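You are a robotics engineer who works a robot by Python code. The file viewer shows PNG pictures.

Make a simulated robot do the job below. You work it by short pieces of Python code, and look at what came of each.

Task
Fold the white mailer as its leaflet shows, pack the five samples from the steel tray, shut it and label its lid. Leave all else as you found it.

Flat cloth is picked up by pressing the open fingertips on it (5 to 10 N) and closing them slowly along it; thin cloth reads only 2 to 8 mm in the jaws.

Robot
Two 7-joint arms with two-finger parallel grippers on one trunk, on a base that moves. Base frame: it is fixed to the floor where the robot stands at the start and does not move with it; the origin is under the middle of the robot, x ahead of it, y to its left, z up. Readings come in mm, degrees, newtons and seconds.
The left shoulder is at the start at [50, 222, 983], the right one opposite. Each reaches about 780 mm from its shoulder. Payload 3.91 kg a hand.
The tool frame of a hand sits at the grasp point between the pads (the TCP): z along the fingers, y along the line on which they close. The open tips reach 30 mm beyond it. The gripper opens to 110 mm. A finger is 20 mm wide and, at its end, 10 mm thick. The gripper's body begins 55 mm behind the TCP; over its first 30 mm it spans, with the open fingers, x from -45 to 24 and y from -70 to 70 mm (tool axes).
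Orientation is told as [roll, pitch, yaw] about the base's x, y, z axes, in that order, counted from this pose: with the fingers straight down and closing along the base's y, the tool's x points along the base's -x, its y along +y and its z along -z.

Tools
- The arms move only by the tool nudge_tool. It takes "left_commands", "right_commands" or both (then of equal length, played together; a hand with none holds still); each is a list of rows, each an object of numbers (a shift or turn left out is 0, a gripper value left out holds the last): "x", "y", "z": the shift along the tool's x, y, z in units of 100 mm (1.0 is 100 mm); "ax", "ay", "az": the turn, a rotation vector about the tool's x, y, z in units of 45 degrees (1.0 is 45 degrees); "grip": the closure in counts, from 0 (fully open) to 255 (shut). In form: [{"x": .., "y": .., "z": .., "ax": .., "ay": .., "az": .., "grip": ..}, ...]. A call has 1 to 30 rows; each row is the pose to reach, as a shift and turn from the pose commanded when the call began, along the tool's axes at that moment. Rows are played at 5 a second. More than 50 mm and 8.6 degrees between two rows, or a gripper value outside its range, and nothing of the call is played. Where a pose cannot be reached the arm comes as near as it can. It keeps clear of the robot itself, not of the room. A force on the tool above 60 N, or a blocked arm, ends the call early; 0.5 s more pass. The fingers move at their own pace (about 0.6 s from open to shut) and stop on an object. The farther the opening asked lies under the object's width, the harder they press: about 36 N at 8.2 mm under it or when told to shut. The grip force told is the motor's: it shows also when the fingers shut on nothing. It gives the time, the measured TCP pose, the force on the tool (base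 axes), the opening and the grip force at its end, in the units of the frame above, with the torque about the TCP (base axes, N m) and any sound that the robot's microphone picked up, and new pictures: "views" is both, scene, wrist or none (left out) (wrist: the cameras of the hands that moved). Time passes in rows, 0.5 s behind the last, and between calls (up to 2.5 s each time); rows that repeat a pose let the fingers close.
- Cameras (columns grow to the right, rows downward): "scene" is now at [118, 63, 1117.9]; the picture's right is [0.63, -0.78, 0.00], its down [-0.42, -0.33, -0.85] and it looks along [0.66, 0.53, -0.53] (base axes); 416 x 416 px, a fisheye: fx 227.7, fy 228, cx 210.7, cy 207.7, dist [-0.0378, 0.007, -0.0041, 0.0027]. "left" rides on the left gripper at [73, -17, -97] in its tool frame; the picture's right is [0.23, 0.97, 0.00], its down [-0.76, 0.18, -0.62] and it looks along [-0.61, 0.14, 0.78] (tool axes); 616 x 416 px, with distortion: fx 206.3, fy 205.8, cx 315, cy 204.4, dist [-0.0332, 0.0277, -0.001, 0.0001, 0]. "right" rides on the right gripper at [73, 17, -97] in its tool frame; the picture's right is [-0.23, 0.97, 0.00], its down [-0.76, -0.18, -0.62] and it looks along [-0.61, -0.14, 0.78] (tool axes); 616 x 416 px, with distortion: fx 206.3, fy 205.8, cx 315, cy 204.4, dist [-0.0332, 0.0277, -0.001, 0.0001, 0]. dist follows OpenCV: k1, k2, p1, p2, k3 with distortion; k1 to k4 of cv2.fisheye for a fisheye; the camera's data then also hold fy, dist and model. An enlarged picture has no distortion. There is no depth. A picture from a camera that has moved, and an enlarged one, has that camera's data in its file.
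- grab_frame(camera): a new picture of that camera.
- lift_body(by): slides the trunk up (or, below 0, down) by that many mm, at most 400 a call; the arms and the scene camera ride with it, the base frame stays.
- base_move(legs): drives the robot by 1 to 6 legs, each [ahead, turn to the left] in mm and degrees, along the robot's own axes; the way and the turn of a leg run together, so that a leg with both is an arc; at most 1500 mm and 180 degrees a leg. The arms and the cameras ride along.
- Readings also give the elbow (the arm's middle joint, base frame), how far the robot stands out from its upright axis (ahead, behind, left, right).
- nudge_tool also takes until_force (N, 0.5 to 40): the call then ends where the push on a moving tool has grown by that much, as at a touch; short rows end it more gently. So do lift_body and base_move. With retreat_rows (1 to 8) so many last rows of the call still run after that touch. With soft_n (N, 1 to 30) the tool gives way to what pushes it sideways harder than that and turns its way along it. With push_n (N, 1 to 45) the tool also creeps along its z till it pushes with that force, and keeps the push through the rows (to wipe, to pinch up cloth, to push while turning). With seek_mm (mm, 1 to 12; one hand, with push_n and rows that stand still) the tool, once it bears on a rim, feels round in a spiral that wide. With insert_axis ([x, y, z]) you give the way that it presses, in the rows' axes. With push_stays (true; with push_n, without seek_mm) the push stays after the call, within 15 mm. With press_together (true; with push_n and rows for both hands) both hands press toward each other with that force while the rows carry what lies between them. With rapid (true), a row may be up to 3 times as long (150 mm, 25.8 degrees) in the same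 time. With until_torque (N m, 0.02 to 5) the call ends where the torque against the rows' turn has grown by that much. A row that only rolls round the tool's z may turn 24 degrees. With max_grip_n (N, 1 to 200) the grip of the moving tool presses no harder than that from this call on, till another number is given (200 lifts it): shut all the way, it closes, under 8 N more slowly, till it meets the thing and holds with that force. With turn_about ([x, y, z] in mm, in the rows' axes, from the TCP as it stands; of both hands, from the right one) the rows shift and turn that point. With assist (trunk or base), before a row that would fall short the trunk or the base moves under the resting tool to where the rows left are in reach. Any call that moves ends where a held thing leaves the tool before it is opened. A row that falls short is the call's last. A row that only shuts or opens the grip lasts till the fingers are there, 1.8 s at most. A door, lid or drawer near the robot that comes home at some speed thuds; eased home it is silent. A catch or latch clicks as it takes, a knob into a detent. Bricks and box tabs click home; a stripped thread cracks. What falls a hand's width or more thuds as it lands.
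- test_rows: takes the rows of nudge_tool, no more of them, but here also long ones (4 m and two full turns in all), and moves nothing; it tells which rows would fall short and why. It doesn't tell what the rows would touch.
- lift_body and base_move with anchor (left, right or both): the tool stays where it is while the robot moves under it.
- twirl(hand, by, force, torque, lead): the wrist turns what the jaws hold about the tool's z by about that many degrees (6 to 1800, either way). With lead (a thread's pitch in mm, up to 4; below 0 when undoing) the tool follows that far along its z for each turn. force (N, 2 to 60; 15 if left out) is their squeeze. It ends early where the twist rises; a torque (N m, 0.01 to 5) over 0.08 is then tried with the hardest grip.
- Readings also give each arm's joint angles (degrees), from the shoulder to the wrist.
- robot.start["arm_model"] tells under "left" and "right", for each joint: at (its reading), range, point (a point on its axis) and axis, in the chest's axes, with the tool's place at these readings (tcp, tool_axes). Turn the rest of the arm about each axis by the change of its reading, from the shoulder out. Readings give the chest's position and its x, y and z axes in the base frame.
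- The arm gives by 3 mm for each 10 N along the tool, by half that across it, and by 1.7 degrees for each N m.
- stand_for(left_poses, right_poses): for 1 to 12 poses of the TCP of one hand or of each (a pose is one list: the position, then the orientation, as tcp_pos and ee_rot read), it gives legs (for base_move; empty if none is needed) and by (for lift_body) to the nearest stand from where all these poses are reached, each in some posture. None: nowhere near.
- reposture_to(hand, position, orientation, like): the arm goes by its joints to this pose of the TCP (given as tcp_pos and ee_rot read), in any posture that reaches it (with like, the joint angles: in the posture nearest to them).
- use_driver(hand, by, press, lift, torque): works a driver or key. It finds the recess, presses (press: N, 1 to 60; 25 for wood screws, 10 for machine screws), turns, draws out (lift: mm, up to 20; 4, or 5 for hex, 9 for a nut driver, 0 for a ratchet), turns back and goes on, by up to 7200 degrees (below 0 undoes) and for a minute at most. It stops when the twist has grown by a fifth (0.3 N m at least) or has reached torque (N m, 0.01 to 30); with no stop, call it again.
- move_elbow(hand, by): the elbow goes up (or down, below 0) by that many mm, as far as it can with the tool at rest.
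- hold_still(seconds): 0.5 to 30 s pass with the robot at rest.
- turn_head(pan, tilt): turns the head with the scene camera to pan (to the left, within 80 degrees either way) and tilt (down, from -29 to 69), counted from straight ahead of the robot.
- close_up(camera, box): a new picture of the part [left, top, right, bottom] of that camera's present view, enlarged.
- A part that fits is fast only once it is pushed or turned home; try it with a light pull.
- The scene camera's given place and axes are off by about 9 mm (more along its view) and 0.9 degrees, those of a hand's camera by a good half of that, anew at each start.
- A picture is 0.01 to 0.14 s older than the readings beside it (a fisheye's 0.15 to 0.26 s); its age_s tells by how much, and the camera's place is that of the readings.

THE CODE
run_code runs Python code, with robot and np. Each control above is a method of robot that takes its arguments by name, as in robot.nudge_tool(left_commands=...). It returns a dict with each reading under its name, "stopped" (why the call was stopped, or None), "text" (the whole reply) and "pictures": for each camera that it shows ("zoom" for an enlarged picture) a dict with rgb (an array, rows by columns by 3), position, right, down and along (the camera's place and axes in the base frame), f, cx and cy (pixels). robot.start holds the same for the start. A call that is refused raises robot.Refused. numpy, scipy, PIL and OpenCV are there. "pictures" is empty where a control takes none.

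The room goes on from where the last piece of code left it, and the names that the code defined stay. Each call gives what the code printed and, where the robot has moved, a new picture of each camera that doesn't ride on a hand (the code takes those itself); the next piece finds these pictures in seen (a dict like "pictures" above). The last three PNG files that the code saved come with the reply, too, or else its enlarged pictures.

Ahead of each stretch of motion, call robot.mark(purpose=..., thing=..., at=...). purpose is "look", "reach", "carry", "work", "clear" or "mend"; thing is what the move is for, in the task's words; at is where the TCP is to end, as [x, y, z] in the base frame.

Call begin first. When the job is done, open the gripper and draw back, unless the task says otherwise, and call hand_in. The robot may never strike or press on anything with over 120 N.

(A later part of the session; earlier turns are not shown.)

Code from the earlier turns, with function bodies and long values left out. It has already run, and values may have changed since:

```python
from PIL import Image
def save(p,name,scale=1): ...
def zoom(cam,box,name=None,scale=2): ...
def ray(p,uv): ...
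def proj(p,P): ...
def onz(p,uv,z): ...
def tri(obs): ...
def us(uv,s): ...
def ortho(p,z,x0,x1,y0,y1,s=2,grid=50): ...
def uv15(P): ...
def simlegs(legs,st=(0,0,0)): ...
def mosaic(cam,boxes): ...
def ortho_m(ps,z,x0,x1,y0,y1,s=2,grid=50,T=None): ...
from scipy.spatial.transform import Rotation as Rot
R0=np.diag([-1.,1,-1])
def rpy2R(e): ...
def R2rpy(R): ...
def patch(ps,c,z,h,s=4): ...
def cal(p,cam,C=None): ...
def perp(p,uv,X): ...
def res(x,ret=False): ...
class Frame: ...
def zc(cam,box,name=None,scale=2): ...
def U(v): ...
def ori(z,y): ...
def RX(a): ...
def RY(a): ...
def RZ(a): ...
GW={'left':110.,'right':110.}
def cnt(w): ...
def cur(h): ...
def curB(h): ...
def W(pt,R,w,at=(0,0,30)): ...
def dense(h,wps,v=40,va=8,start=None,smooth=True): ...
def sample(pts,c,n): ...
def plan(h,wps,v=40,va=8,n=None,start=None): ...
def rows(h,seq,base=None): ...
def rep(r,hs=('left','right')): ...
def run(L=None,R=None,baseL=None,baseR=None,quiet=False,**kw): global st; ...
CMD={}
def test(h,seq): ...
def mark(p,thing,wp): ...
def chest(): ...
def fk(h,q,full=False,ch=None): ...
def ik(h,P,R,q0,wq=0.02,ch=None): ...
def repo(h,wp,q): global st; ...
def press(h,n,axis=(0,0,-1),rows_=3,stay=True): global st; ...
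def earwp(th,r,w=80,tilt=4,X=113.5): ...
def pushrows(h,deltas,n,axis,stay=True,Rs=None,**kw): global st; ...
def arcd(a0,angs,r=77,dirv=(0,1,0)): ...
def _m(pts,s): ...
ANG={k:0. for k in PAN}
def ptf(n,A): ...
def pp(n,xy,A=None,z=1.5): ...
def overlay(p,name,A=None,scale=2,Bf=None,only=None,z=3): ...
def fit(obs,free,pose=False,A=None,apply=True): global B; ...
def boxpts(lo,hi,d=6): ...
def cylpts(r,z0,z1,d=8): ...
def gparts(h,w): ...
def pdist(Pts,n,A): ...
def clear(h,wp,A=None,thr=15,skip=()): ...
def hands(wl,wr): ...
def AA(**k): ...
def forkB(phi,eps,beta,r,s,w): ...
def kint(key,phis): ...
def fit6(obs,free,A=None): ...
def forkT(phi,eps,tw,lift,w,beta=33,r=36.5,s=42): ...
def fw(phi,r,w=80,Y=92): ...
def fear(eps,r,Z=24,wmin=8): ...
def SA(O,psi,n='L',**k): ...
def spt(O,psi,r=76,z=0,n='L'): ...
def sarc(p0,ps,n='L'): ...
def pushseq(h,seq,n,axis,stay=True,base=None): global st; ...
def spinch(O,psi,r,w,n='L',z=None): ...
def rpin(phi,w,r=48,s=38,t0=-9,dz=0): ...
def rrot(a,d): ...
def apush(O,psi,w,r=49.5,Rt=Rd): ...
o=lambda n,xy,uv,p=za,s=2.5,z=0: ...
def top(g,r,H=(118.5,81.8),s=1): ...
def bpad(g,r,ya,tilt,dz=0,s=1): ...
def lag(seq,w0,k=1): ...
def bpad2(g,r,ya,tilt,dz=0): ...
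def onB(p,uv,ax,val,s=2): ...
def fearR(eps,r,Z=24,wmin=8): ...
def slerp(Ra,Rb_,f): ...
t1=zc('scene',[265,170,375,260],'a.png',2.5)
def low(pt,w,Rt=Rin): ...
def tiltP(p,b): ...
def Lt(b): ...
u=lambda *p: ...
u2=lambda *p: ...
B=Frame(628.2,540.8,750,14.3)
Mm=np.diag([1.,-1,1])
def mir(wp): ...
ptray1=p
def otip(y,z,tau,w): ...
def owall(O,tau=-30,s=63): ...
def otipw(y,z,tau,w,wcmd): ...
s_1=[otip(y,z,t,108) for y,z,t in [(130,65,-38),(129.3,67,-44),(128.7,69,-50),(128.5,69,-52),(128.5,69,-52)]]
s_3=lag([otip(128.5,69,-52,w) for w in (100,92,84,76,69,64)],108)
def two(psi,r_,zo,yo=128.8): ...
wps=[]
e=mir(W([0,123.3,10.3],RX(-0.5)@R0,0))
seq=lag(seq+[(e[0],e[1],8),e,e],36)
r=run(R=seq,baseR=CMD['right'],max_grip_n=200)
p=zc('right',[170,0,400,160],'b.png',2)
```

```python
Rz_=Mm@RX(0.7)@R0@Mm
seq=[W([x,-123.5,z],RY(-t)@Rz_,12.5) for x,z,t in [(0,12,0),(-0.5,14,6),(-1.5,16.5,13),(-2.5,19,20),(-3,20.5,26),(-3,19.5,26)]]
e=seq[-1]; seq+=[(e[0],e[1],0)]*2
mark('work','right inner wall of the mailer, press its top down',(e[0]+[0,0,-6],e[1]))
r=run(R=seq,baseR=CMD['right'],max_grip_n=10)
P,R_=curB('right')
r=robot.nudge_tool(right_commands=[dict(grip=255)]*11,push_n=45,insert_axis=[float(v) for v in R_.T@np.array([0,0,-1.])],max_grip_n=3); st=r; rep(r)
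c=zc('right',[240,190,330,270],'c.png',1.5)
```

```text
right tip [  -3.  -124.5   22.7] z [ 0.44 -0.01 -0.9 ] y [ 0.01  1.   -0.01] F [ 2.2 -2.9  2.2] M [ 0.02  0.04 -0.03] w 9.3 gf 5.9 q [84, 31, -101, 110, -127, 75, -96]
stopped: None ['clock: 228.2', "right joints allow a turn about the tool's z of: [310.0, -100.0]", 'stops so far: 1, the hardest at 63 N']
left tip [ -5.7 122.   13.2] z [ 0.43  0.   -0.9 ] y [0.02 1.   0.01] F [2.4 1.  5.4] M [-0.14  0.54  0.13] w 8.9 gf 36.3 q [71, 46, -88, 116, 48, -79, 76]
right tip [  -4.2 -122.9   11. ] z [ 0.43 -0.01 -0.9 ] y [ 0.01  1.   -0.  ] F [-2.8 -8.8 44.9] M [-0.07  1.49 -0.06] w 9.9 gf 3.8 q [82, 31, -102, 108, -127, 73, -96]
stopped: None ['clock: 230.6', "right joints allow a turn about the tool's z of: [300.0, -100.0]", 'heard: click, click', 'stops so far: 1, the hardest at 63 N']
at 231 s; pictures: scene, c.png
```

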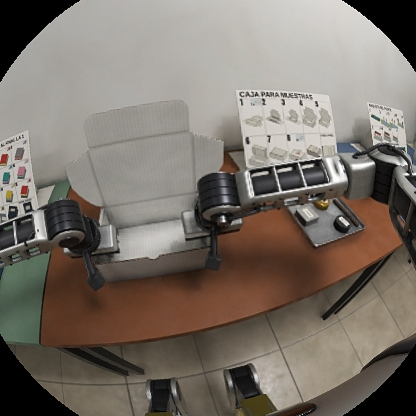

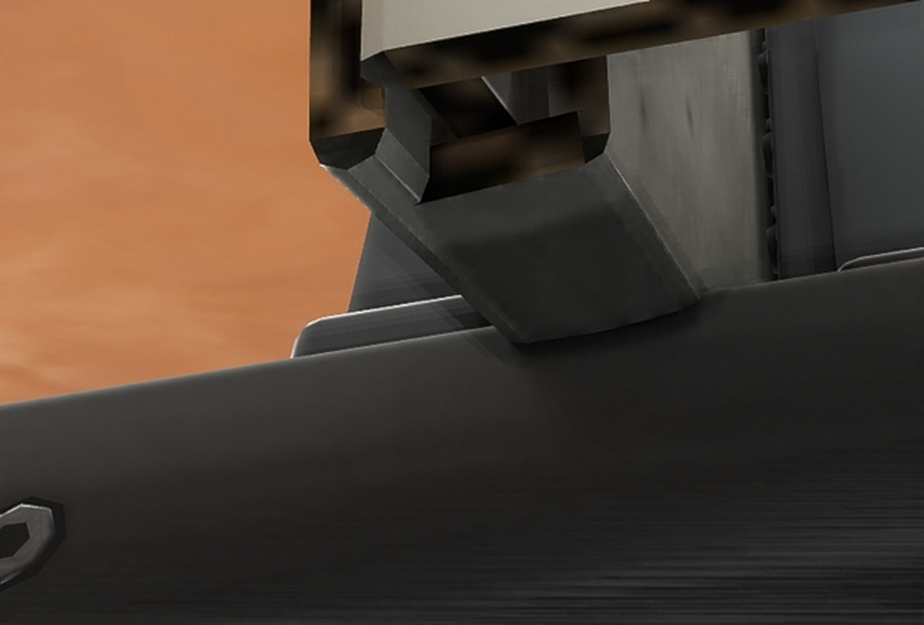

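```python
ANG.update(outR=90,brR=90,inR=90,eFR=90,eBR=90,eFL=90,eBL=90,front=87,back=87)
im=ortho_m([t1],22,-130,230,-600,-330,s=3,grid=50,T=B); Image.fromarray(im).save('a.png')
im=ortho_m([ptray1],22,-130,230,-600,-330,s=3,grid=50,T=B); Image.fromarray(im).save('b.png')
```

```text
at 231 s; pictures: a.png, b.png
```

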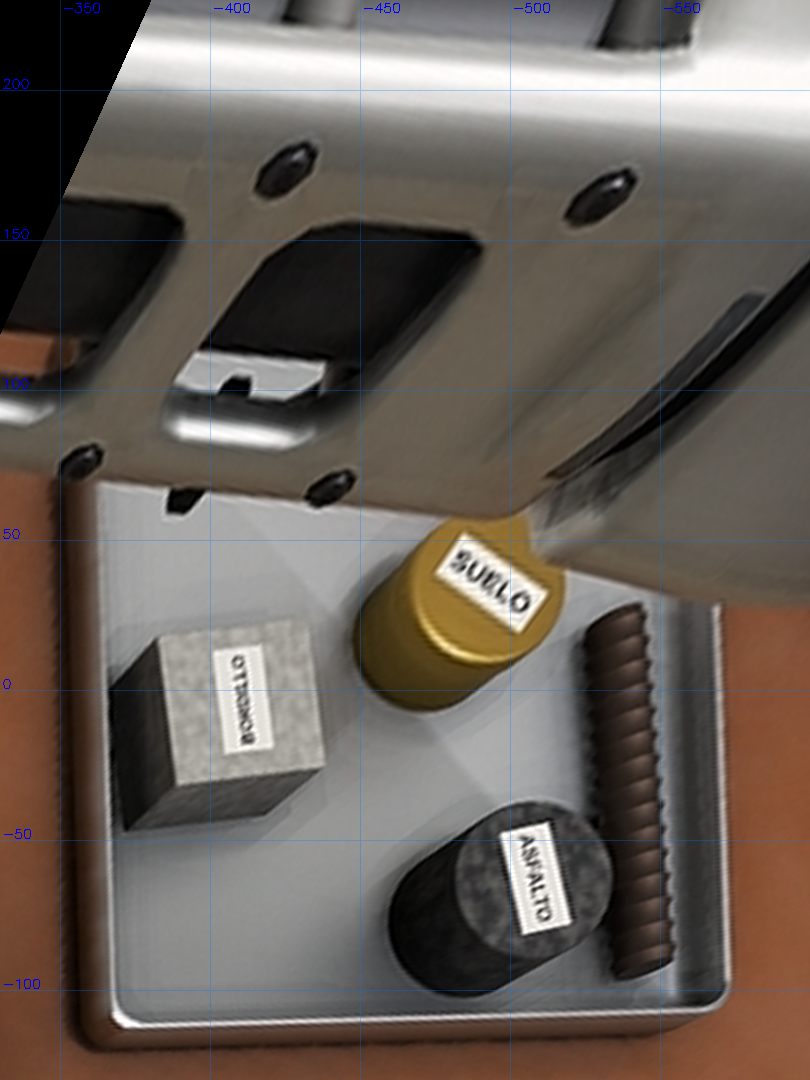

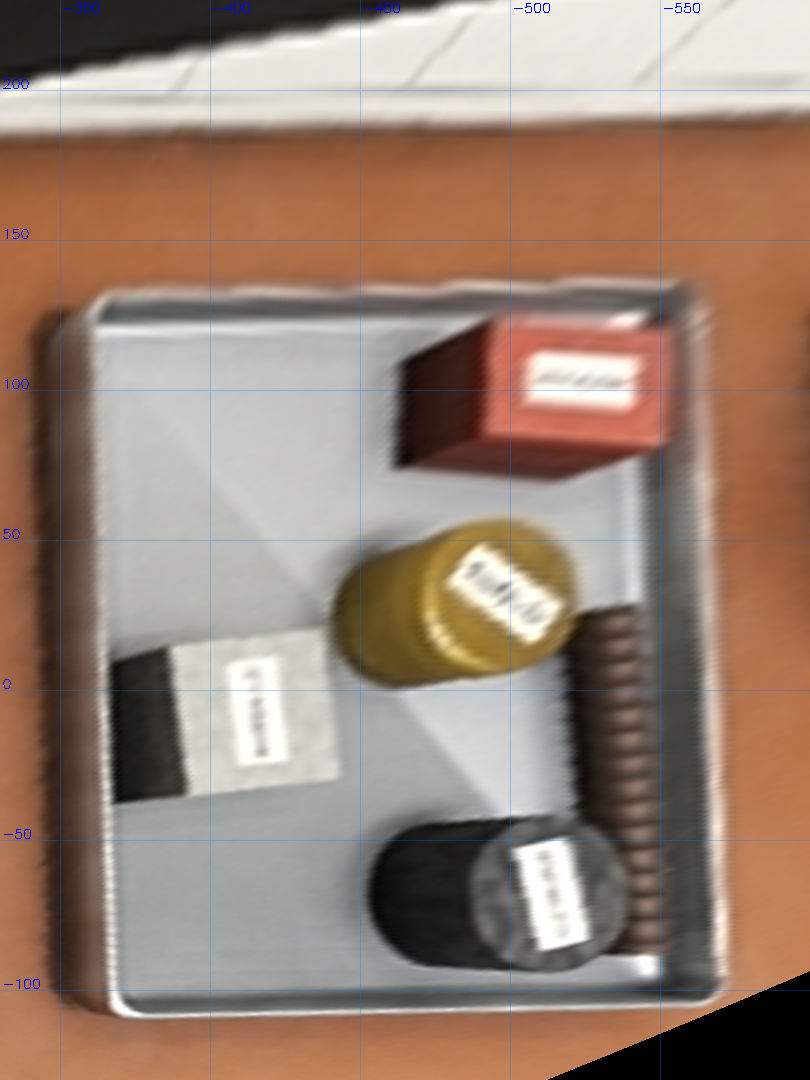

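```python
ANG.update(lid=0,wL=0,wR=0,tuck=0)
def fpinch(n,xy,d,A,w,flip=1):
    "pinch panel n at flat xy with the tool along flat direction d"
    Rp,t=ptf(n,A); z=Rp@U([d[0],d[1],0]); y=Rp@np.array([0,0,1.])*flip
    return W(pp(n,xy,A),ori(z,y),w)
def wing(s,lam,om,w,flip,gam=40,xy=(272,155),back=0):
    g=np.radians(gam); d=np.array([-np.cos(g),-s*np.sin(g)]); n='wL' if s>0 else 'wR'
    A=AA(lid=lam,wL=om,wR=om); return fpinch(n,np.array([xy[0],s*xy[1]])-back*d,d,A,w,flip)
def chain(h,wps,q=None,show=True):
    q=np.array(st[h+'_joint angles']) if q is None else q; prev=(*curB(h),0)
    for wp in wps:
        for x in plan(h,[wp],v=40,va=12,start=prev): q,e=ik(h,x[0],x[1],q)
        prev=wp
        if show: print('  ',(wp[0]+wp[1][:,2]*30).round(0),'cam',wp[1][:,0].round(1),q.round(0),round(e,1))
    return q
for fl in (1,-1):
    print('L flip',fl); chain('left',[wing(1,0,0,0,fl),wing(1,0,45,0,fl),wing(1,0,92,0,fl),wing(1,25,92,0,fl),wing(1,50,92,0,fl)])
    print('R flip',fl); chain('right',[wing(-1,0,0,0,fl),wing(-1,0,45,0,fl),wing(-1,0,92,0,fl),wing(-1,25,92,0,fl),wing(-1,50,92,0,fl)])
def tpin(s,be,w,flip,gam=30,xy=(360,84),back=0):
    g=np.radians(gam); d=np.array([-np.sin(g),-s*np.cos(g)]); return fpinch('tuck',np.array([xy[0],s*xy[1]])-back*d,d,AA(tuck=be),w,flip)
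for fl in (1,-1):
    print('tuck L',fl); chain('left',[tpin(1,b_,0,fl) for b_ in (0,50,100)])
    print('tuck R',fl); chain('right',[tpin(-1,b_,0,fl) for b_ in (0,50,100)])
print('samples')
for nm,xy in [('block',(-6,-413)),('tin',(32,-494)),('disc',(-65,-510)),('brick',(103,-522)),('rod',(-28,-553))]:
    print(nm); chain('right',[W([*xy,8],RY(-15)@R0,60)])
```

```text
L flip 1
   [ 91. 155. 192.] cam [ 0.  -0.8  0.6] [ 81.  38. -61.  57. 110. -94. 115.] 0.0
   [ 63. 143. 193.] cam [ 0.6 -0.5  0.6] [ 131.   50. -136.  102.  120.  -37.  172.] 0.1
   [ 52. 114. 194.] cam [0.8 0.  0.6] [ 134.   39. -147.   97.  151.  -26.  172.] 118.7
   [  6. 114. 169.] cam [0.5 0.  0.9] [ 16.   4. -22. 137. 164.  94.  21.] 0.1
   [-24. 114. 127.] cam [0.1 0.  1. ] [-12.  13. -27. 134. 132.  46.  48.] 0.0
R flip 1
   [  91. -155.  192.] cam [-0.  -0.8 -0.6] [ 129.   32. -147.  104.  -99.    1. -172.] 124.5
   [  63. -143.  193.] cam [-0.6 -0.5 -0.6] [  93.   45.  -84.   98.  -90.   60. -172.] 1.6
   [  52. -114.  194.] cam [-0.8  0.  -0.6] [  98.   29.  -90.  105. -118.   84. -102.] 0.0
   [   6. -114.  169.] cam [-0.5  0.  -0.9] [  91.   31. -101.  129. -157.   92.  -78.] 0.0
   [ -24. -114.  127.] cam [-0.1  0.  -1. ] [ 107.   -4. -147.  127. -164.  111.  -23.] 6.0
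L flip -1
   [ 91. 155. 192.] cam [-0.   0.8 -0.6] [ 84.  39. -67.  57. 114. -92. -66.] 0.0
   [ 63. 143. 193.] cam [-0.6  0.5 -0.6] [ 82.  57. -70. 102.  90. -66.   2.] 0.0
   [ 52. 114. 194.] cam [-0.8 -0.  -0.6] [ 87.  42. -76. 113.  57. -91.  71.] 0.0
   [  6. 114. 169.] cam [-0.5 -0.  -0.9] [ 77.  48. -87. 137.  17. -93.  90.] 0.0
   [-24. 114. 127.] cam [-0.1 -0.  -1. ] [  62.   45. -108.  134.  -36.  -99.  103.] 0.0
R flip -1
   [  91. -155.  192.] cam [0.  0.8 0.6] [ 87.  28. -71.  52. -65.  88. -65.] 0.0
   [  63. -143.  193.] cam [0.6 0.5 0.6] [ 88.  45. -78.  98. -92.  63.   7.] 0.0
   [  52. -114.  194.] cam [ 0.8 -0.   0.6] [  93.   28.  -84.  105. -121.   88.   76.] 0.0
   [   6. -114.  169.] cam [ 0.5 -0.   0.9] [  86.   32.  -96.  129. -159.   94.   98.] 0.0
   [ -24. -114.  127.] cam [ 0.1 -0.   1. ] [ 107.   -4. -147.  127. -164.  111.  157.] 6.0
tuck L 1
   [ 96.  84. 280.] cam [ 0.  -0.5  0.9] [ 82.  34. -55.  57. 123. -87. 120.] 0.0
   [ 63.  84. 266.] cam [-0.6 -0.5  0.6] [ 60.  54. -44.  99. 112. -51.  93.] 0.0
   [ 52.  84. 232.] cam [-0.9 -0.5 -0.1] [ 26.  45. -21. 106. 117. -34.  27.] 0.0
tuck R 1
   [ 96. -84. 280.] cam [-0.  -0.5 -0.9] [ 118.   15. -147.   51. -155.  -75.  -93.] 0.1
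   [ 63. -84. 266.] cam [ 0.6 -0.5 -0.6] [ 122.   41. -131.   96. -162.  -26. -145.] 0.0
   [ 52. -84. 232.] cam [ 0.9 -0.5  0.1] [ 116.   46. -124.  106. -164.   -7. -172.] 89.8
tuck L -1
   [ 96.  84. 280.] cam [-0.   0.5 -0.9] [ 83.  35. -56.  57. 124. -87. -60.] 0.0
   [ 63.  84. 266.] cam [ 0.6  0.5 -0.6] [ 62.  54. -46.  99. 113. -51. -87.] 0.0
   [ 52.  84. 232.] cam [0.9 0.5 0.1] [  26.   46.  -22.  106.  118.  -33. -154.] 0.0
tuck R -1
   [ 96. -84. 280.] cam [0.  0.5 0.9] [ 87.  23. -64.  51. -53.  82. -62.] 0.0
   [ 63. -84. 266.] cam [-0.6  0.5  0.6] [ 71.  44. -58.  96. -71.  45. -83.] 0.0
   [ 52. -84. 232.] cam [-0.9  0.5 -0.1] [  38.   39.  -37.  103.  -68.   27. -149.] 0.0
samples
block
   [  -6. -413.    8.] cam [-1.   0.  -0.3] [  86.   68. -102.   96. -101.   61. -151.] 0.0
tin
   [  32. -494.    8.] cam [-1.   0.  -0.3] [  84.   64.  -99.   74.  -91.   60. -172.] 0.0
disc
   [ -65. -510.    8.] cam [-1.   0.  -0.3] [  86.   83. -104.   96.  -95.   58. -168.] 0.0
brick
   [ 103. -522.    8.] cam [-1.   0.  -0.3] [  85.   52. -102.   55.  -90.   57. -172.] 26.0
rod
   [ -28. -553.    8.] cam [-1.   0.  -0.3] [  98.   76. -118.   83.  -90.   54. -172.] 12.3
at 231 s; pictures: none, as the robot has not moved
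```

```python
PL,RL=curB('left'); tl=PL+RL[:,2]*30
PR,RR=curB('right'); tr=PR+RR[:,2]*30
hov=wing(1,0,0,30,-1,back=58)
wl=[W(tl+[0,1,5],RL,28),W(tl+[-8,1,45],RL,28),W([-15,128,112],slerp(RL,hov[1],.15),30),W([25,185,200],slerp(RL,hov[1],.6),30),W([70,205,240],slerp(RL,hov[1],.92),30),hov]
Rv=RZ(-20)@RY(-6)@R0
wr=[W(tr+[0,0,26],RR,28),W(tr+[-4,0,70],RR,28),W([-8,-128,135],slerp(RR,Rv,.4),40),W([-5,-190,165],Rv,66)]
sl=plan('left',wl,v=30,va=8); sr=plan('right',wr,v=22,va=8,n=len(sl))
sr=[(PR+[0,0,12],RR,28)]+sr; sl=[wl[0]]+sl
for wp in sl[3:]:
    c_=clear('left',wp,ANG,thr=12)
    if c_: print(c_)
print(len(sl)); test('left',sl)
mark('clear','mailer side walls',sr[-1])
r=run(L=sl,R=sr,max_grip_n=200)
t2=zc('scene',[268,172,368,252],'a.png',2.5)
p=cal(robot.grab_frame(camera='right')['pictures']['right'],'right'); save(p,'b.png',2)
s1=zc('scene',[60,110,260,300],'c.png',2.5)
```

```text
['f-/brL 8', 'f-/inL 7']
15
left every row is in reach
left tip [ 91.5 193.9 235.9] z [-0.03 -0.64 -0.77] y [ 1.   -0.   -0.04] F [-0.2  0.6  0.3] M [ 0.01  0.01 -0.02] w 30.0 gf 0.1 q [90, 41, -67, 53, 115, -98, -68]
right tip [  -5.7 -189.4  144. ] z [ 0.12 -0.04 -0.99] y [0.34 0.94 0.  ] F [ 1.2 -0.1 -0.1] M [ 0.    0.   -0.02] w 65.7 gf 0.0 q [95, 37, -88, 98, -92, 93, -101]
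stopped: None ['clock: 236.9', "left joints allow a turn about the tool's z of: [100.0, -250.0]", "right joints allow a turn about the tool's z of: [270.0, -70.0]", 'stops so far: 1, the hardest at 63 N']
at 237 s; pictures: scene, a.png, b.png, c.png
```

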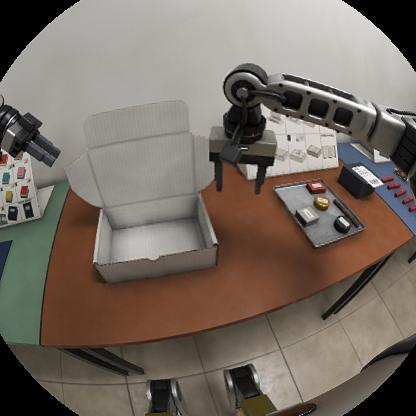

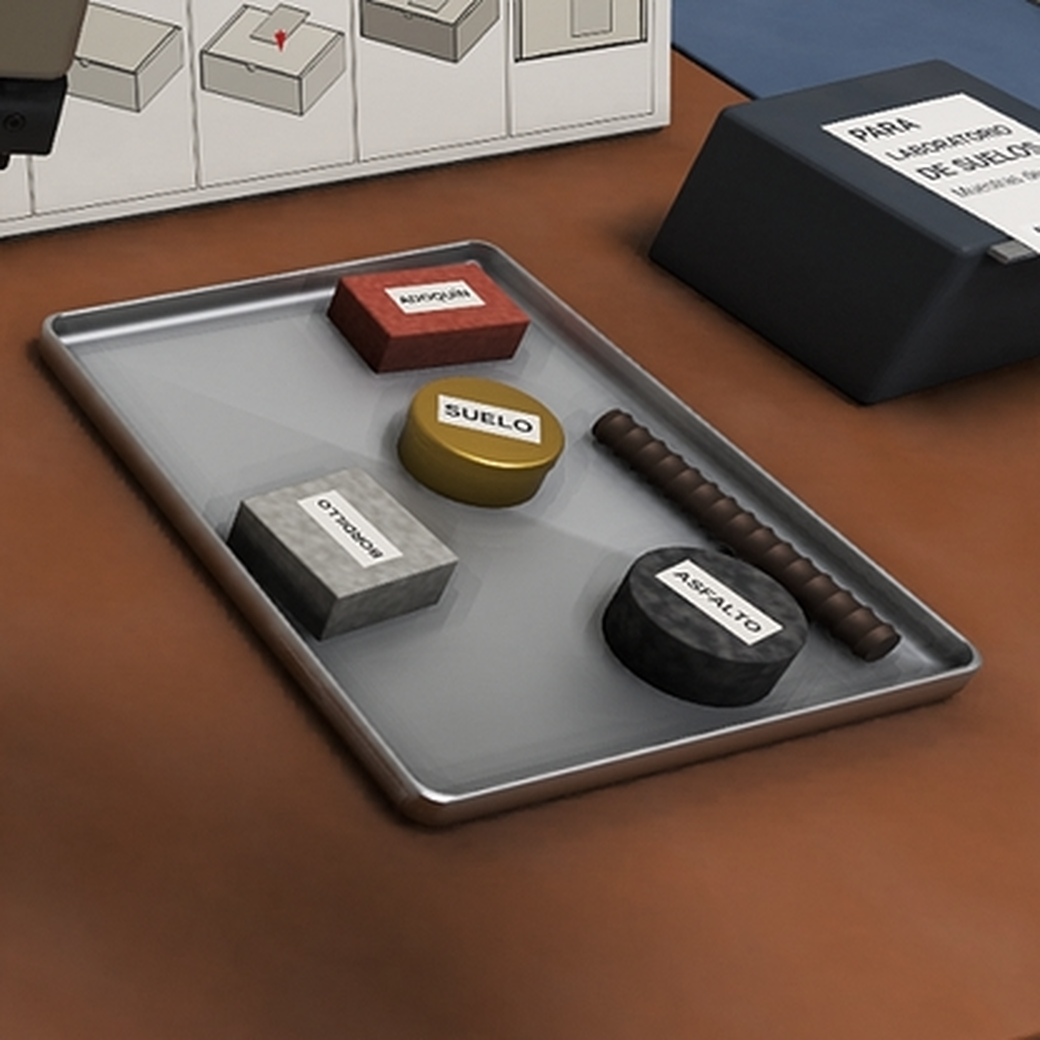

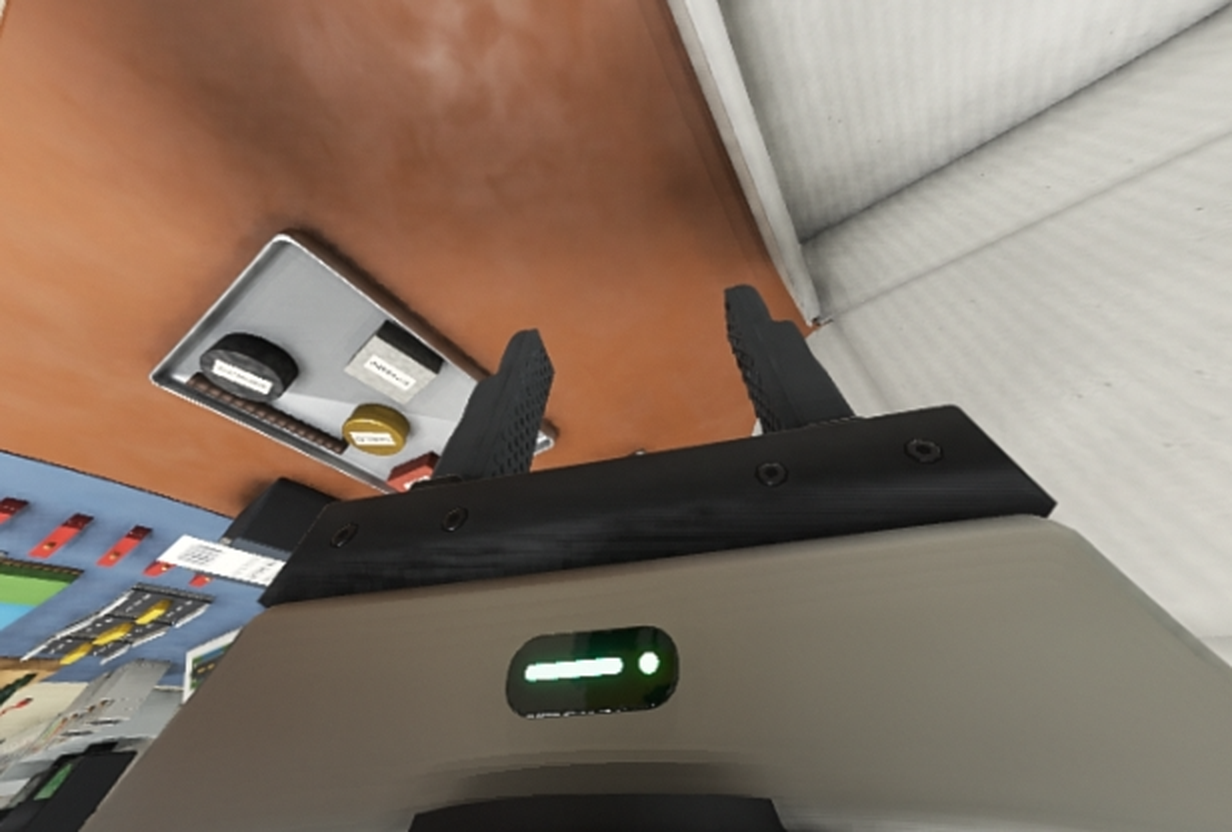

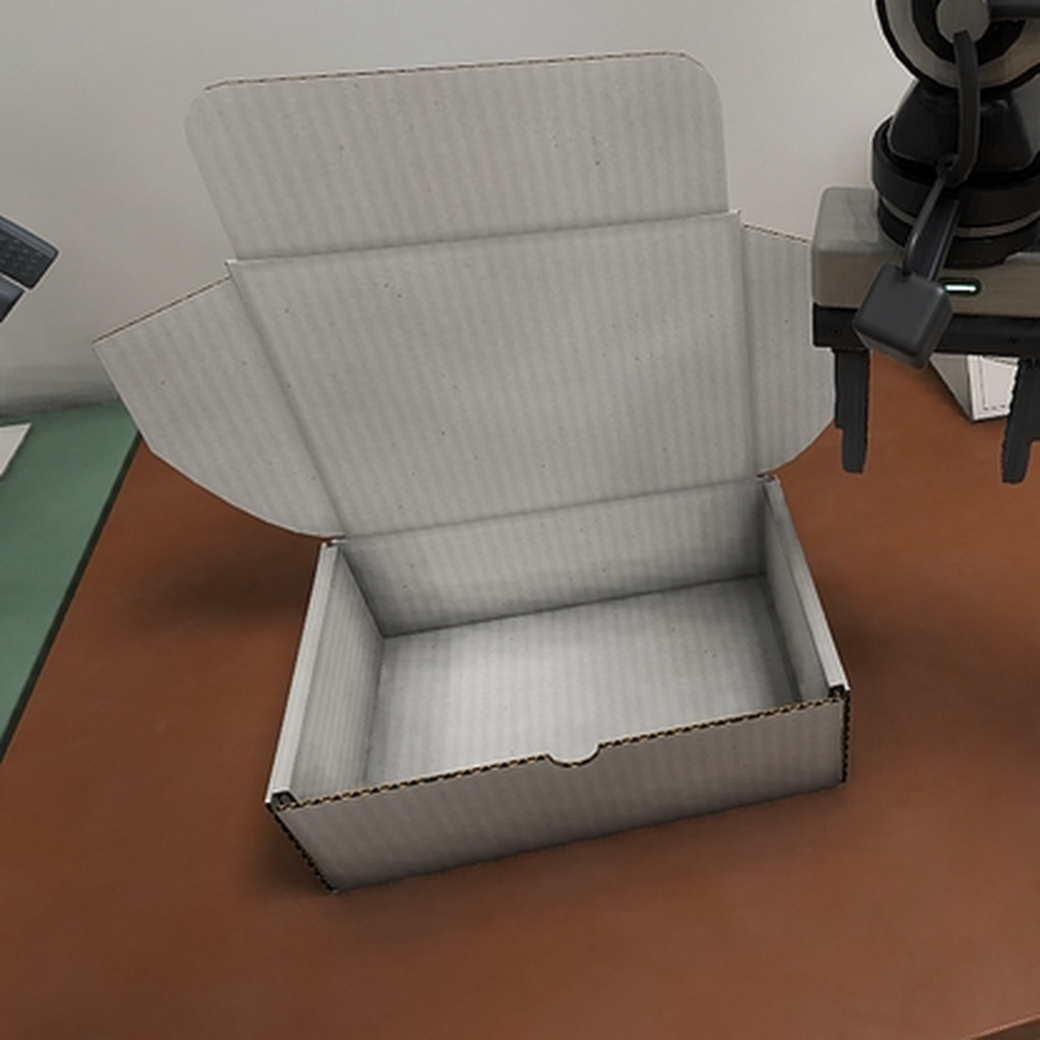

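```python
w2=zc('right',[70,110,280,252],'a.png',2)
fit([(s1,'front',(-159,-123),1.5,u(843,700)),(s1,'front',(-159,123),1.5,u(277,808)),(s1,'front',(-82.5,123),0,u(338,890)),(s1,'front',(-82.5,-123),0,u(840,787)),
     (s1,'lid',(317.5,115),3,u(226,262)),(s1,'lid',(317.5,-115),3,u(739,210)),(s1,'floor',(80,118),3,u(384,637)),(s1,'floor',(80,-118),3,u(766,574)),(s1,'wL',(287,183),3,u(94,344)),(s1,'back',(159,-115),3,u(759,478)),(s1,'back',(159,115),3,u(344,540))],['front','back','lid'],pose=True)
im=ortho_m([t2],22,-130,160,-600,-340,s=4,grid=50,T=B); Image.fromarray(im).save('b.png')
im=ortho_m([w2],22,-130,160,-600,-340,s=4,grid=50,T=B); Image.fromarray(im).save('c.png')
```

```text
{'front': 86.6, 'back': 87.1, 'lid': -1.1} pose [626.22 541.59] 14.47 res [0.6 0.6 0.7 1.4 1.6 1.6 0.8 0.6 0.5 1.7 1.3]
at 237 s; pictures: a.png, b.png, c.png
```

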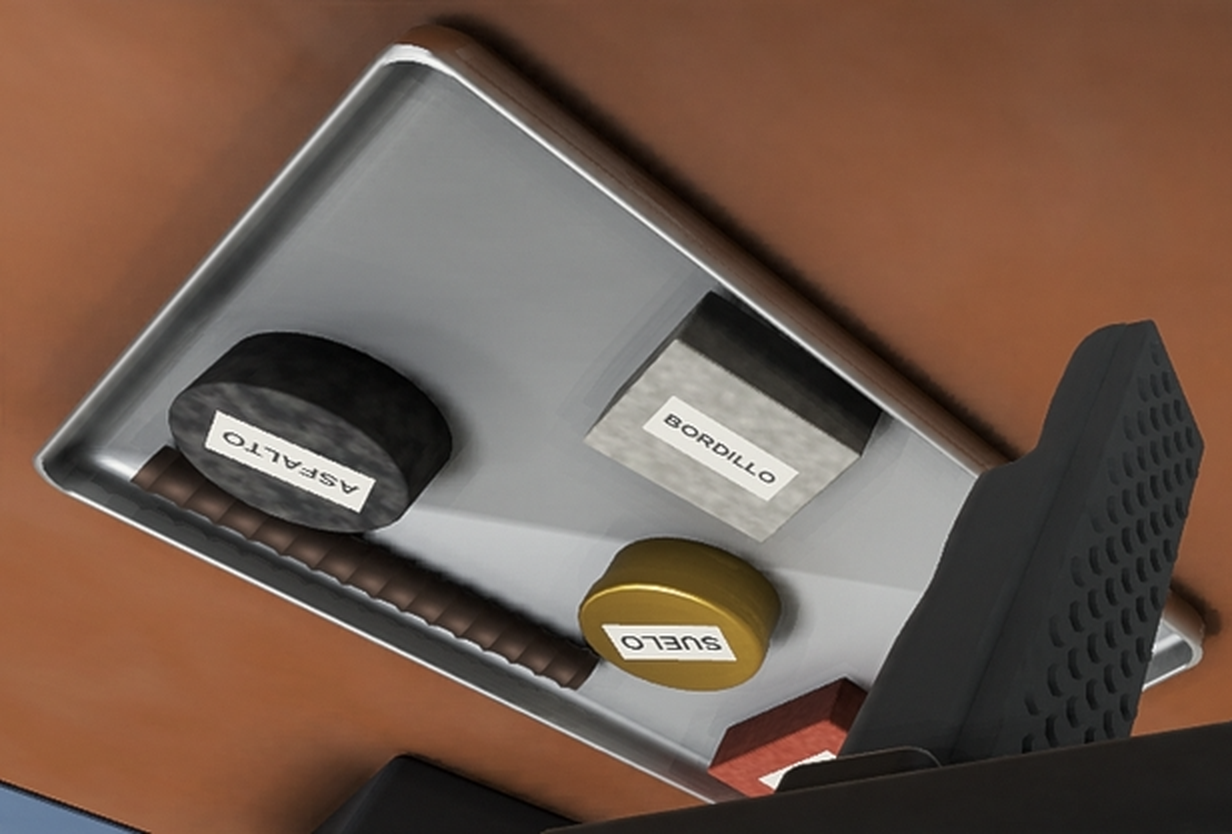

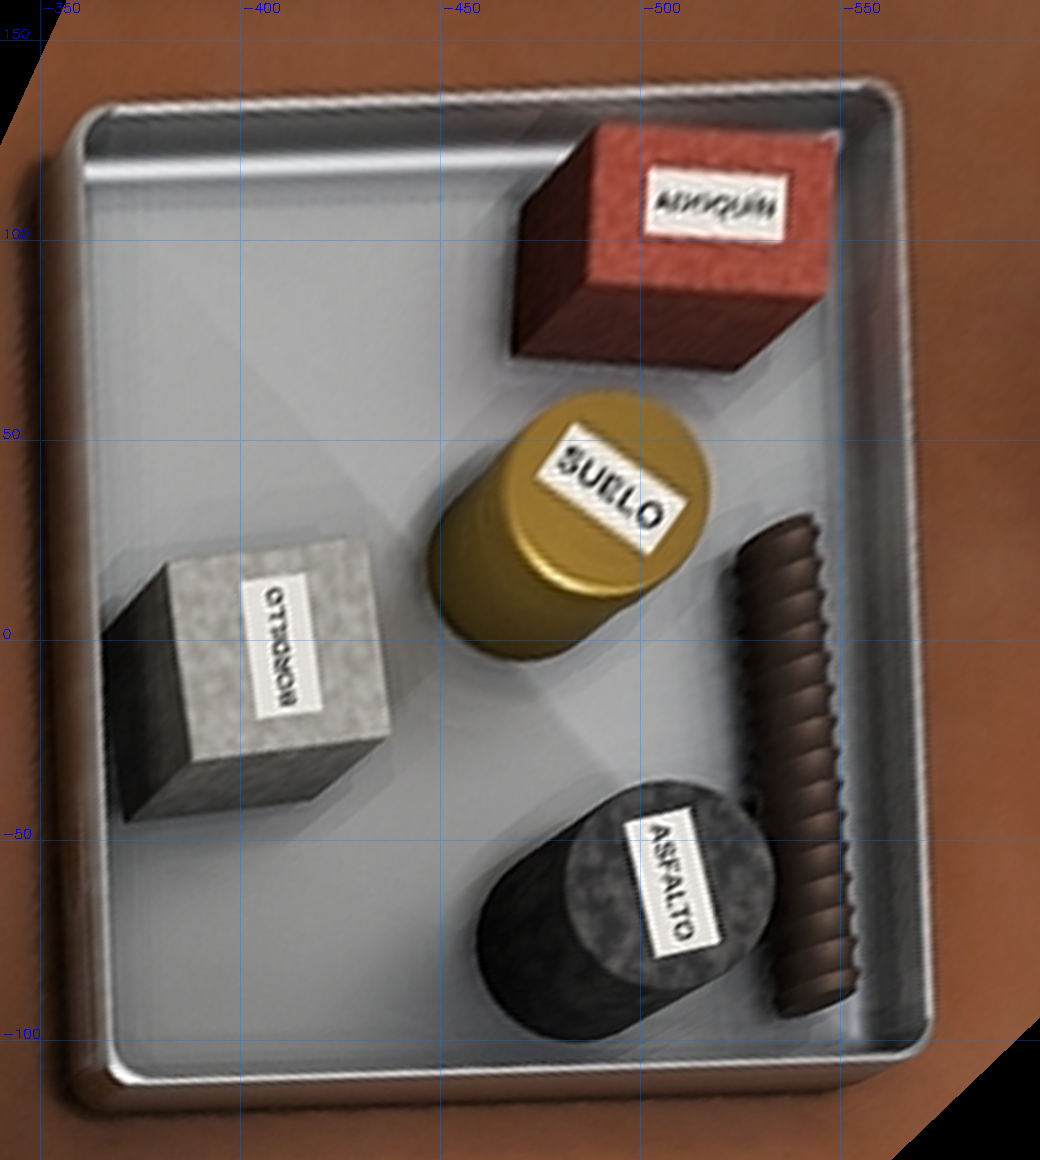

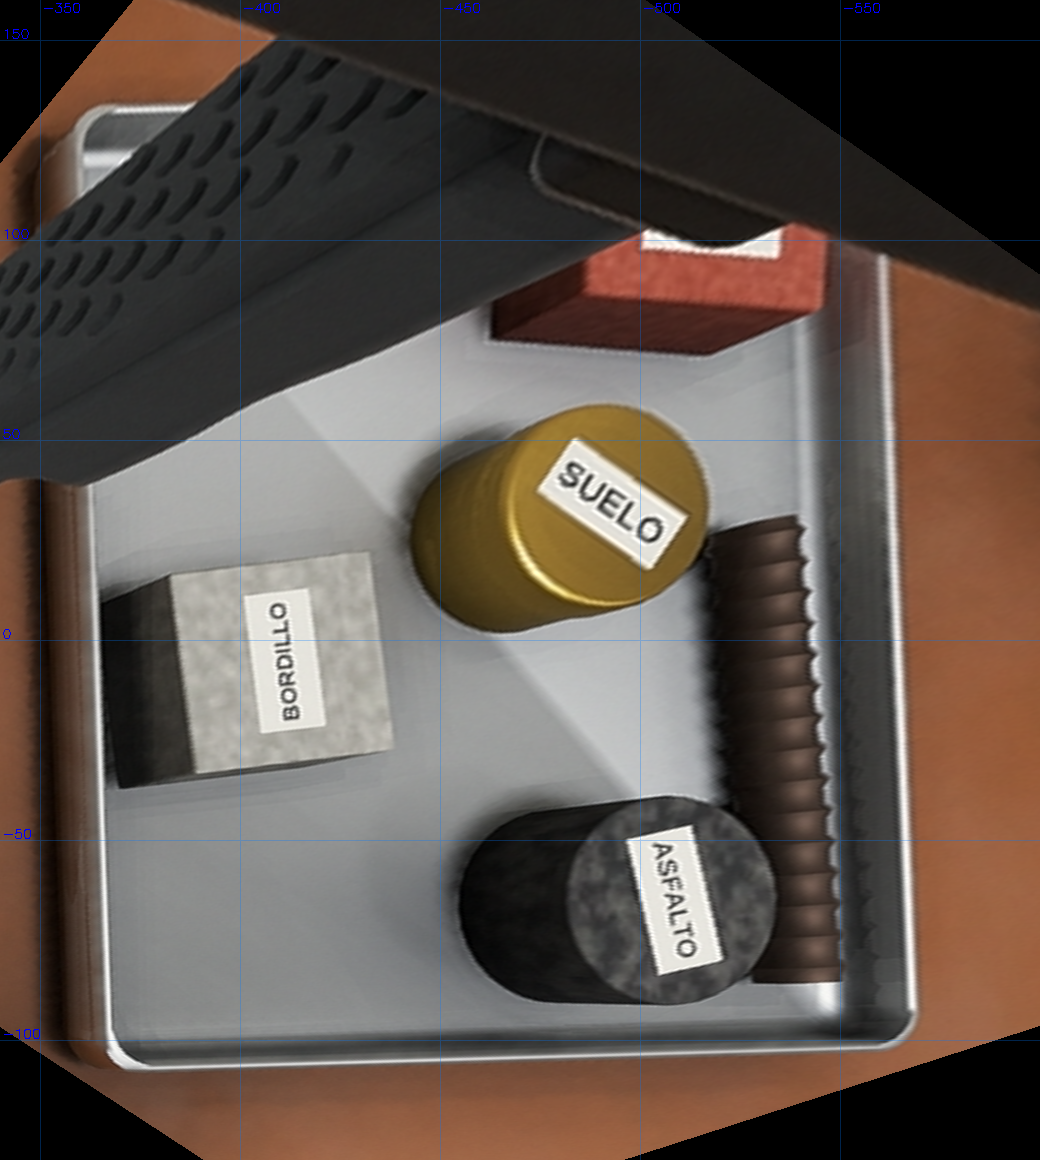

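```python
from scipy.interpolate import PchipInterpolator
def flow(h,wps,v=42,va=8,start=None,e0=True,e1=True):
    pts,c=dense(h,wps,v,va,start); f=PchipInterpolator(c,np.array([p_[0] for p_ in pts]))
    T=c[-1]; a0=1.5 if e0 else 0; a1=2.2 if e1 else 0; tt=np.linspace(0,1,400)
    n=int(np.ceil(T*1.12+0.5*(a0+a1)))
    sp=np.minimum(1,np.minimum((tt*n+0.3)/a0 if a0 else 1,((1-tt)*n+0.1)/a1 if a1 else 1)); s=np.r_[0,np.cumsum((sp[1:]+sp[:-1])/2)]; s=s/s[-1]*T
    out=[]
    for x in np.interp(np.arange(1,n+1)/n,tt,s):
        i=min(np.searchsorted(c,x,side='right')-1,len(c)-2); g=(x-c[i])/(c[i+1]-c[i])
        out.append((f(x),slerp(pts[i][1],pts[i+1][1],g),pts[i][2]+g*(pts[i+1][2]-pts[i][2])))
    return out
def steps(h,seq,start=None):
    pr=start or curB(h); m=0;a=0
    for s in seq: m=max(m,np.linalg.norm(s[0]-pr[0])); a=max(a,np.degrees(Rot.from_matrix(pr[1].T@s[1]).magnitude())); pr=s
    return round(m,1),round(a,1)
def YR(yaw,lean=0): return RZ(yaw)@RY(-lean)@R0
SAM={'block':dict(p=(-4.5,-410,9),Rp=YR(-82.5),w=64,q=(-20,56),Rq=YR(-90),name='grey kerb sample (BORDILLO)'),
     'disc':dict(p=(-63,-508,10),Rp=YR(-135),w=59,q=(-20,-56),Rq=YR(-120),name='asphalt sample (ASFALTO)'),
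     'tin':dict(p=(35,-492,9),Rp=YR(-80,12),w=63,q=(45,-56),Rq=YR(0,12),name='soil tin (SUELO)'),
     'brick':dict(p=(105.5,-518,9),Rp=YR(-92.5,12),w=49,q=(44,54),Rq=YR(0,12),name='paver sample (ADOQUÍN)'),
     'rod':dict(p=(-24,-553,6.5),Rp=RZ(5)@RY(-18)@RZ(180)@R0,w=22,q=(12,0),Rq=RY(-18)@RZ(180)@R0,name='rebar sample')}
def path_pick(k,frombox=True):
    s=SAM[k]; x,y,z=s['p']; P,R_=curB('right'); t=P+R_[:,2]*30; w0=GW['right']; out=[]
    if frombox:
        out+=[W([t[0]-0.1*max(t[0],0),t[1],60],R_,w0),W([min(t[0],10),t[1]-25,112],R_,w0),W([min(t[0],0)*0.5,-190,125],slerp(R_,s['Rp'],.25),s['w'])]
    out+=[W([x*0.7,y+70,98],slerp(R_,s['Rp'],.88),s['w']),W([x,y+4,50],s['Rp'],s['w']),W([x,y,27],s['Rp'],s['w']),W([x,y,z],s['Rp'],s['w'])]
    return out
def path_place(k,dz=0.5):
    s=SAM[k]; x,y,z=s['p']; a,b=s['q']; Rp,Rq=s['Rp'],s['Rq']
    return [W([x,y+1,z+22],Rp,0),W([x*0.8,y+45,88],slerp(Rp,Rq,.15),0),W([min(a,5),-200,122],slerp(Rp,Rq,.85),0),W([a-0.3*max(a,0),b-22,112],Rq,0),W([a-0.06*max(a,0),b,60],Rq,0),W([a,b,z+dz],Rq,0)]
q=None
for k,s in SAM.items():
    st0=W(s['p'],s['Rp'],0); seq=flow('right',path_place(k),start=st0)
    print(k,len(seq),steps('right',seq,st0),set(x for wp in seq for x in clear('right',(wp[0],wp[1],s['w']),ANG,thr=8) if 'table' not in x and 'floor' not in x))
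    q=chain('right',[st0,seq[-1]],q)
```

```text
block 18 (np.float64(42.2), np.float64(1.1)) set()
   [  -4. -410.    9.] cam [-0.1  1.   0. ] [ 80.  59. -92.  82. -94.  79. -76.] 0.0
   [-20.  56.  10.] cam [-0.  1.  0.] [ 79.  -6. -92.  63. -99.  84. -22.] 0.0
disc 18 (np.float64(40.5), np.float64(1.4)) set()
   [ -63. -508.   10.] cam [0.7 0.7 0. ] [ 77.  74. -90.  84. -92.  77. -37.] 0.0
   [-20. -56.  10.] cam [0.5 0.9 0. ] [  79.   15.  -92.   83. -100.   84.    7.] 0.0
tin 19 (np.float64(39.9), np.float64(6.7)) {'body/brR 7'}
   [  35. -492.    9.] cam [-0.2  1.  -0.2] [  81.   54.  -93.   67. -103.   78.  -86.] 0.0
   [ 45. -56.  10.] cam [-1.   0.  -0.2] [  82.   13.  -96.   77. -108.   76. -114.] 0.0
brick 23 (np.float64(41.8), np.float64(6.9)) {'body/brL 7'}
   [ 106. -518.    9.] cam [ 0.   1.  -0.2] [  80.   24.  -91.    8.  -98.   76. -104.] 4.9
   [44. 54. 10.] cam [-1.   0.  -0.2] [  81.   -8.  -96.   57. -106.   76. -114.] 0.0
rod 21 (np.float64(41.1), np.float64(0.4)) set()
   [ -24. -553.    6.] cam [0.9 0.1 0.3] [ 74.  79. -90.  80. -88.  56.  -6.] 0.0
   [12.  0.  7.] cam [ 1.  -0.   0.3] [  76.    7.  -91.   84. -121.   81.   78.] 0.0
at 237 s; pictures: none, as the robot has not moved
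```

```python
for nm,Rp in [('X12',YR(-92.5,12)),('X20',YR(-92.5,20)),('Yback16',RZ(-2.5)@RY(-16)@RZ(180)@R0)]:
    print(nm); test('right',plan('right',[W([0,-400,100],slerp(curB('right')[1],Rp,.6),60),W([105.5,-518,60],Rp,60),W([105.5,-518,9],Rp,60)]))
s=SAM['block']; seq=flow('right',path_pick('block',False)); print(len(seq),steps('right',seq))
mark('reach',s['name'],seq[-1]); r=run(R=seq)
p=cal(robot.grab_frame(camera='right')['pictures']['right'],'right'); save(p,'b.png',1.5)
```

```text
X12
right right hand would fall short: row 10, 11 (row 10: the arm is stretched; short by 5.0 mm and 1.0 degrees; the last pose is in reach with the trunk moved by -100.0 mm; with assist the robot looks for a place from which the rows are in reach)
X20
right every row is in reach
Yback16
right every row is in reach
13 (np.float64(40.5), np.float64(6.9))
right tip [  -3.  -411.    10.1] z [-0.01 -0.   -1.  ] y [ 0.99  0.13 -0.01] F [-0.   0.3  0.2] M [ 0.01 -0.05  0.  ] w 64.8 gf 0.1 q [81, 58, -93, 81, -93, 79, -76]
stopped: None ['clock: 239.8', "right joints allow a turn about the tool's z of: [240.0, -90.0]", 'stops so far: 1, the hardest at 63 N']
at 240 s; pictures: scene, b.png
```

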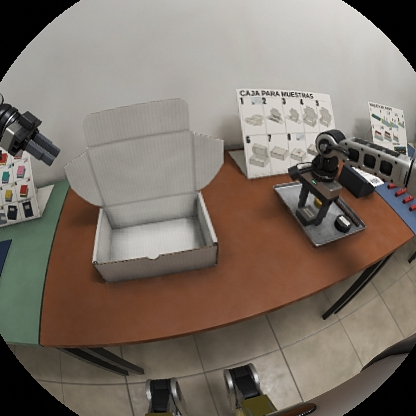

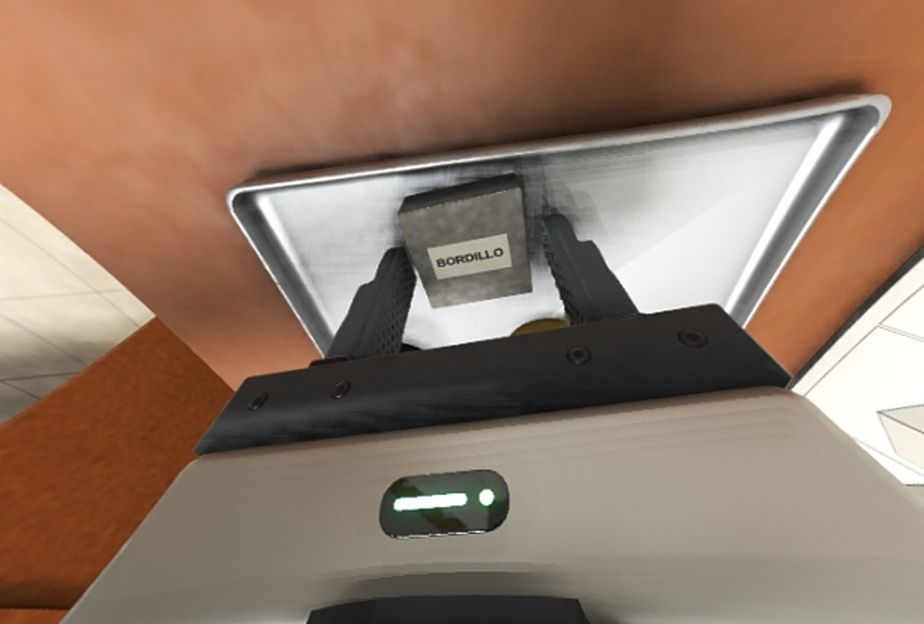

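```python
for k in ('disc','tin','brick','rod'): x,y,z=SAM[k]['p']; SAM[k]['p']=(x-1.5,y,z)
SAM['brick'].update(Rp=YR(-92.5,20),Rq=YR(0,20),q=(45,47),p=(104,-518,11))
def carry(k):
    s=SAM[k]; c=CMD['right']; mark('carry',s['name'],W([*s['q'],s['p'][2]],s['Rq'],0))
    r=run(R=[(c[0],c[1],0)],baseR=c); w=r['right_gripper_width']
    if abs(w-s.get('ew',w))>4: print('unexpected width'); return r
    s['held']=w
    r=run(R=flow('right',path_place(k),start=(c[0],c[1],0)),baseR=c); return r
SAM['block']['ew']=49; SAM['disc']['ew']=51; SAM['tin']['ew']=50; SAM['brick']['ew']=39; SAM['rod']['ew']=14
r=carry('block')
p=cal(robot.grab_frame(camera='right')['pictures']['right'],'right'); save(p,'b.png',1.5)
```

```text
right tip [  -4.1 -410.3    8. ] z [-0.01 -0.   -1.  ] y [ 0.99  0.13 -0.01] F [ 0.6 -0.4  0.1] M [-0.    0.03  0.  ] w 49.5 gf 36.1 q [81, 58, -93, 81, -93, 79, -76]
stopped: None ['clock: 241.1', "right joints allow a turn about the tool's z of: [240.0, -90.0]", 'stops so far: 1, the hardest at 63 N']
right tip [-19.7  55.7   9.7] z [-0. -0. -1.] y [ 1.  0. -0.] F [ 0.3  0.4 -0.8] M [ 0.03 -0.04  0.  ] w 49.5 gf 36.2 q [82, -7, -96, 63, -95, 82, -22]
stopped: None ['clock: 245.2', "right joints allow a turn about the tool's z of: [190.0, -150.0]", 'stops so far: 1, the hardest at 63 N']
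at 245 s; pictures: scene, b.png
```

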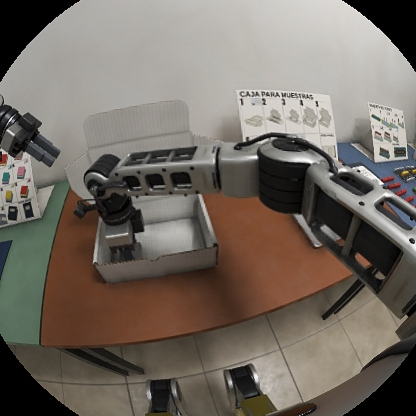

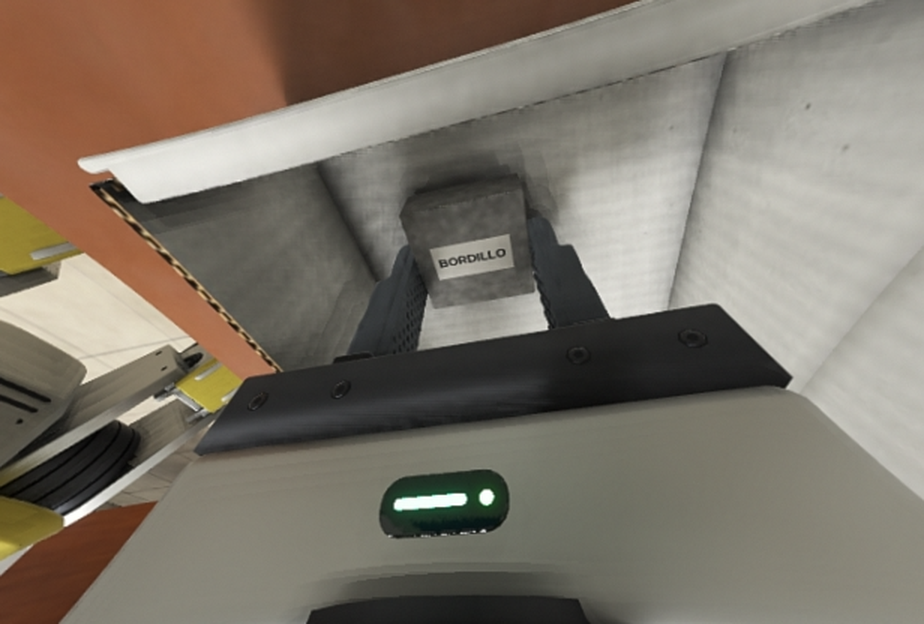

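```python
def release_then(kprev,knext):
    c=CMD['right']; wo=SAM[kprev]['held']+9
    low_=(c[0]+[0,0,-1.0],c[1]); mark('clear',SAM[kprev]['name'],(c[0]+[0,0,100],c[1]))
    r=run(R=[(*low_,0),(*low_,wo)],baseR=c)
    if knext is None: return r
    s=SAM[knext]; seq=flow('right',path_pick(knext),start=(*low_,wo))
    bad=set(x for wp in seq for x in clear('right',wp,ANG,thr=4) if 'table' not in x and 'floor' not in x)
    print(len(seq),steps('right',seq),bad)
    if bad: return r
    mark('reach',s['name'],seq[-1]); return run(R=seq,baseR=low_)
r=release_then('block','disc')
p=cal(robot.grab_frame(camera='right')['pictures']['right'],'right'); save(p,'b.png',1.5)
```

```text
right tip [-19.8  55.8   9.7] z [-0. -0. -1.] y [ 1.  0. -0.] F [-0.5 -0.4 -0.5] M [0.   0.01 0.02] w 58.3 gf 0.1 q [82, -7, -96, 63, -95, 82, -22]
stopped: None ['clock: 245.8', "right joints allow a turn about the tool's z of: [190.0, -150.0]", 'stops so far: 1, the hardest at 63 N']
21 (np.float64(41.6), np.float64(4.1)) set()
right tip [ -64.  -508.4    9. ] z [-0.01 -0.   -1.  ] y [ 0.71 -0.71 -0.01] F [-0.3 -0.2 -0.6] M [-0.01  0.    0.  ] w 58.3 gf 0.1 q [78, 74, -92, 84, -92, 78, -37]
stopped: None ['clock: 250.5', "right joints allow a turn about the tool's z of: [200.0, -130.0]", 'stops so far: 1, the hardest at 63 N']
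at 250 s; pictures: scene, b.png
```

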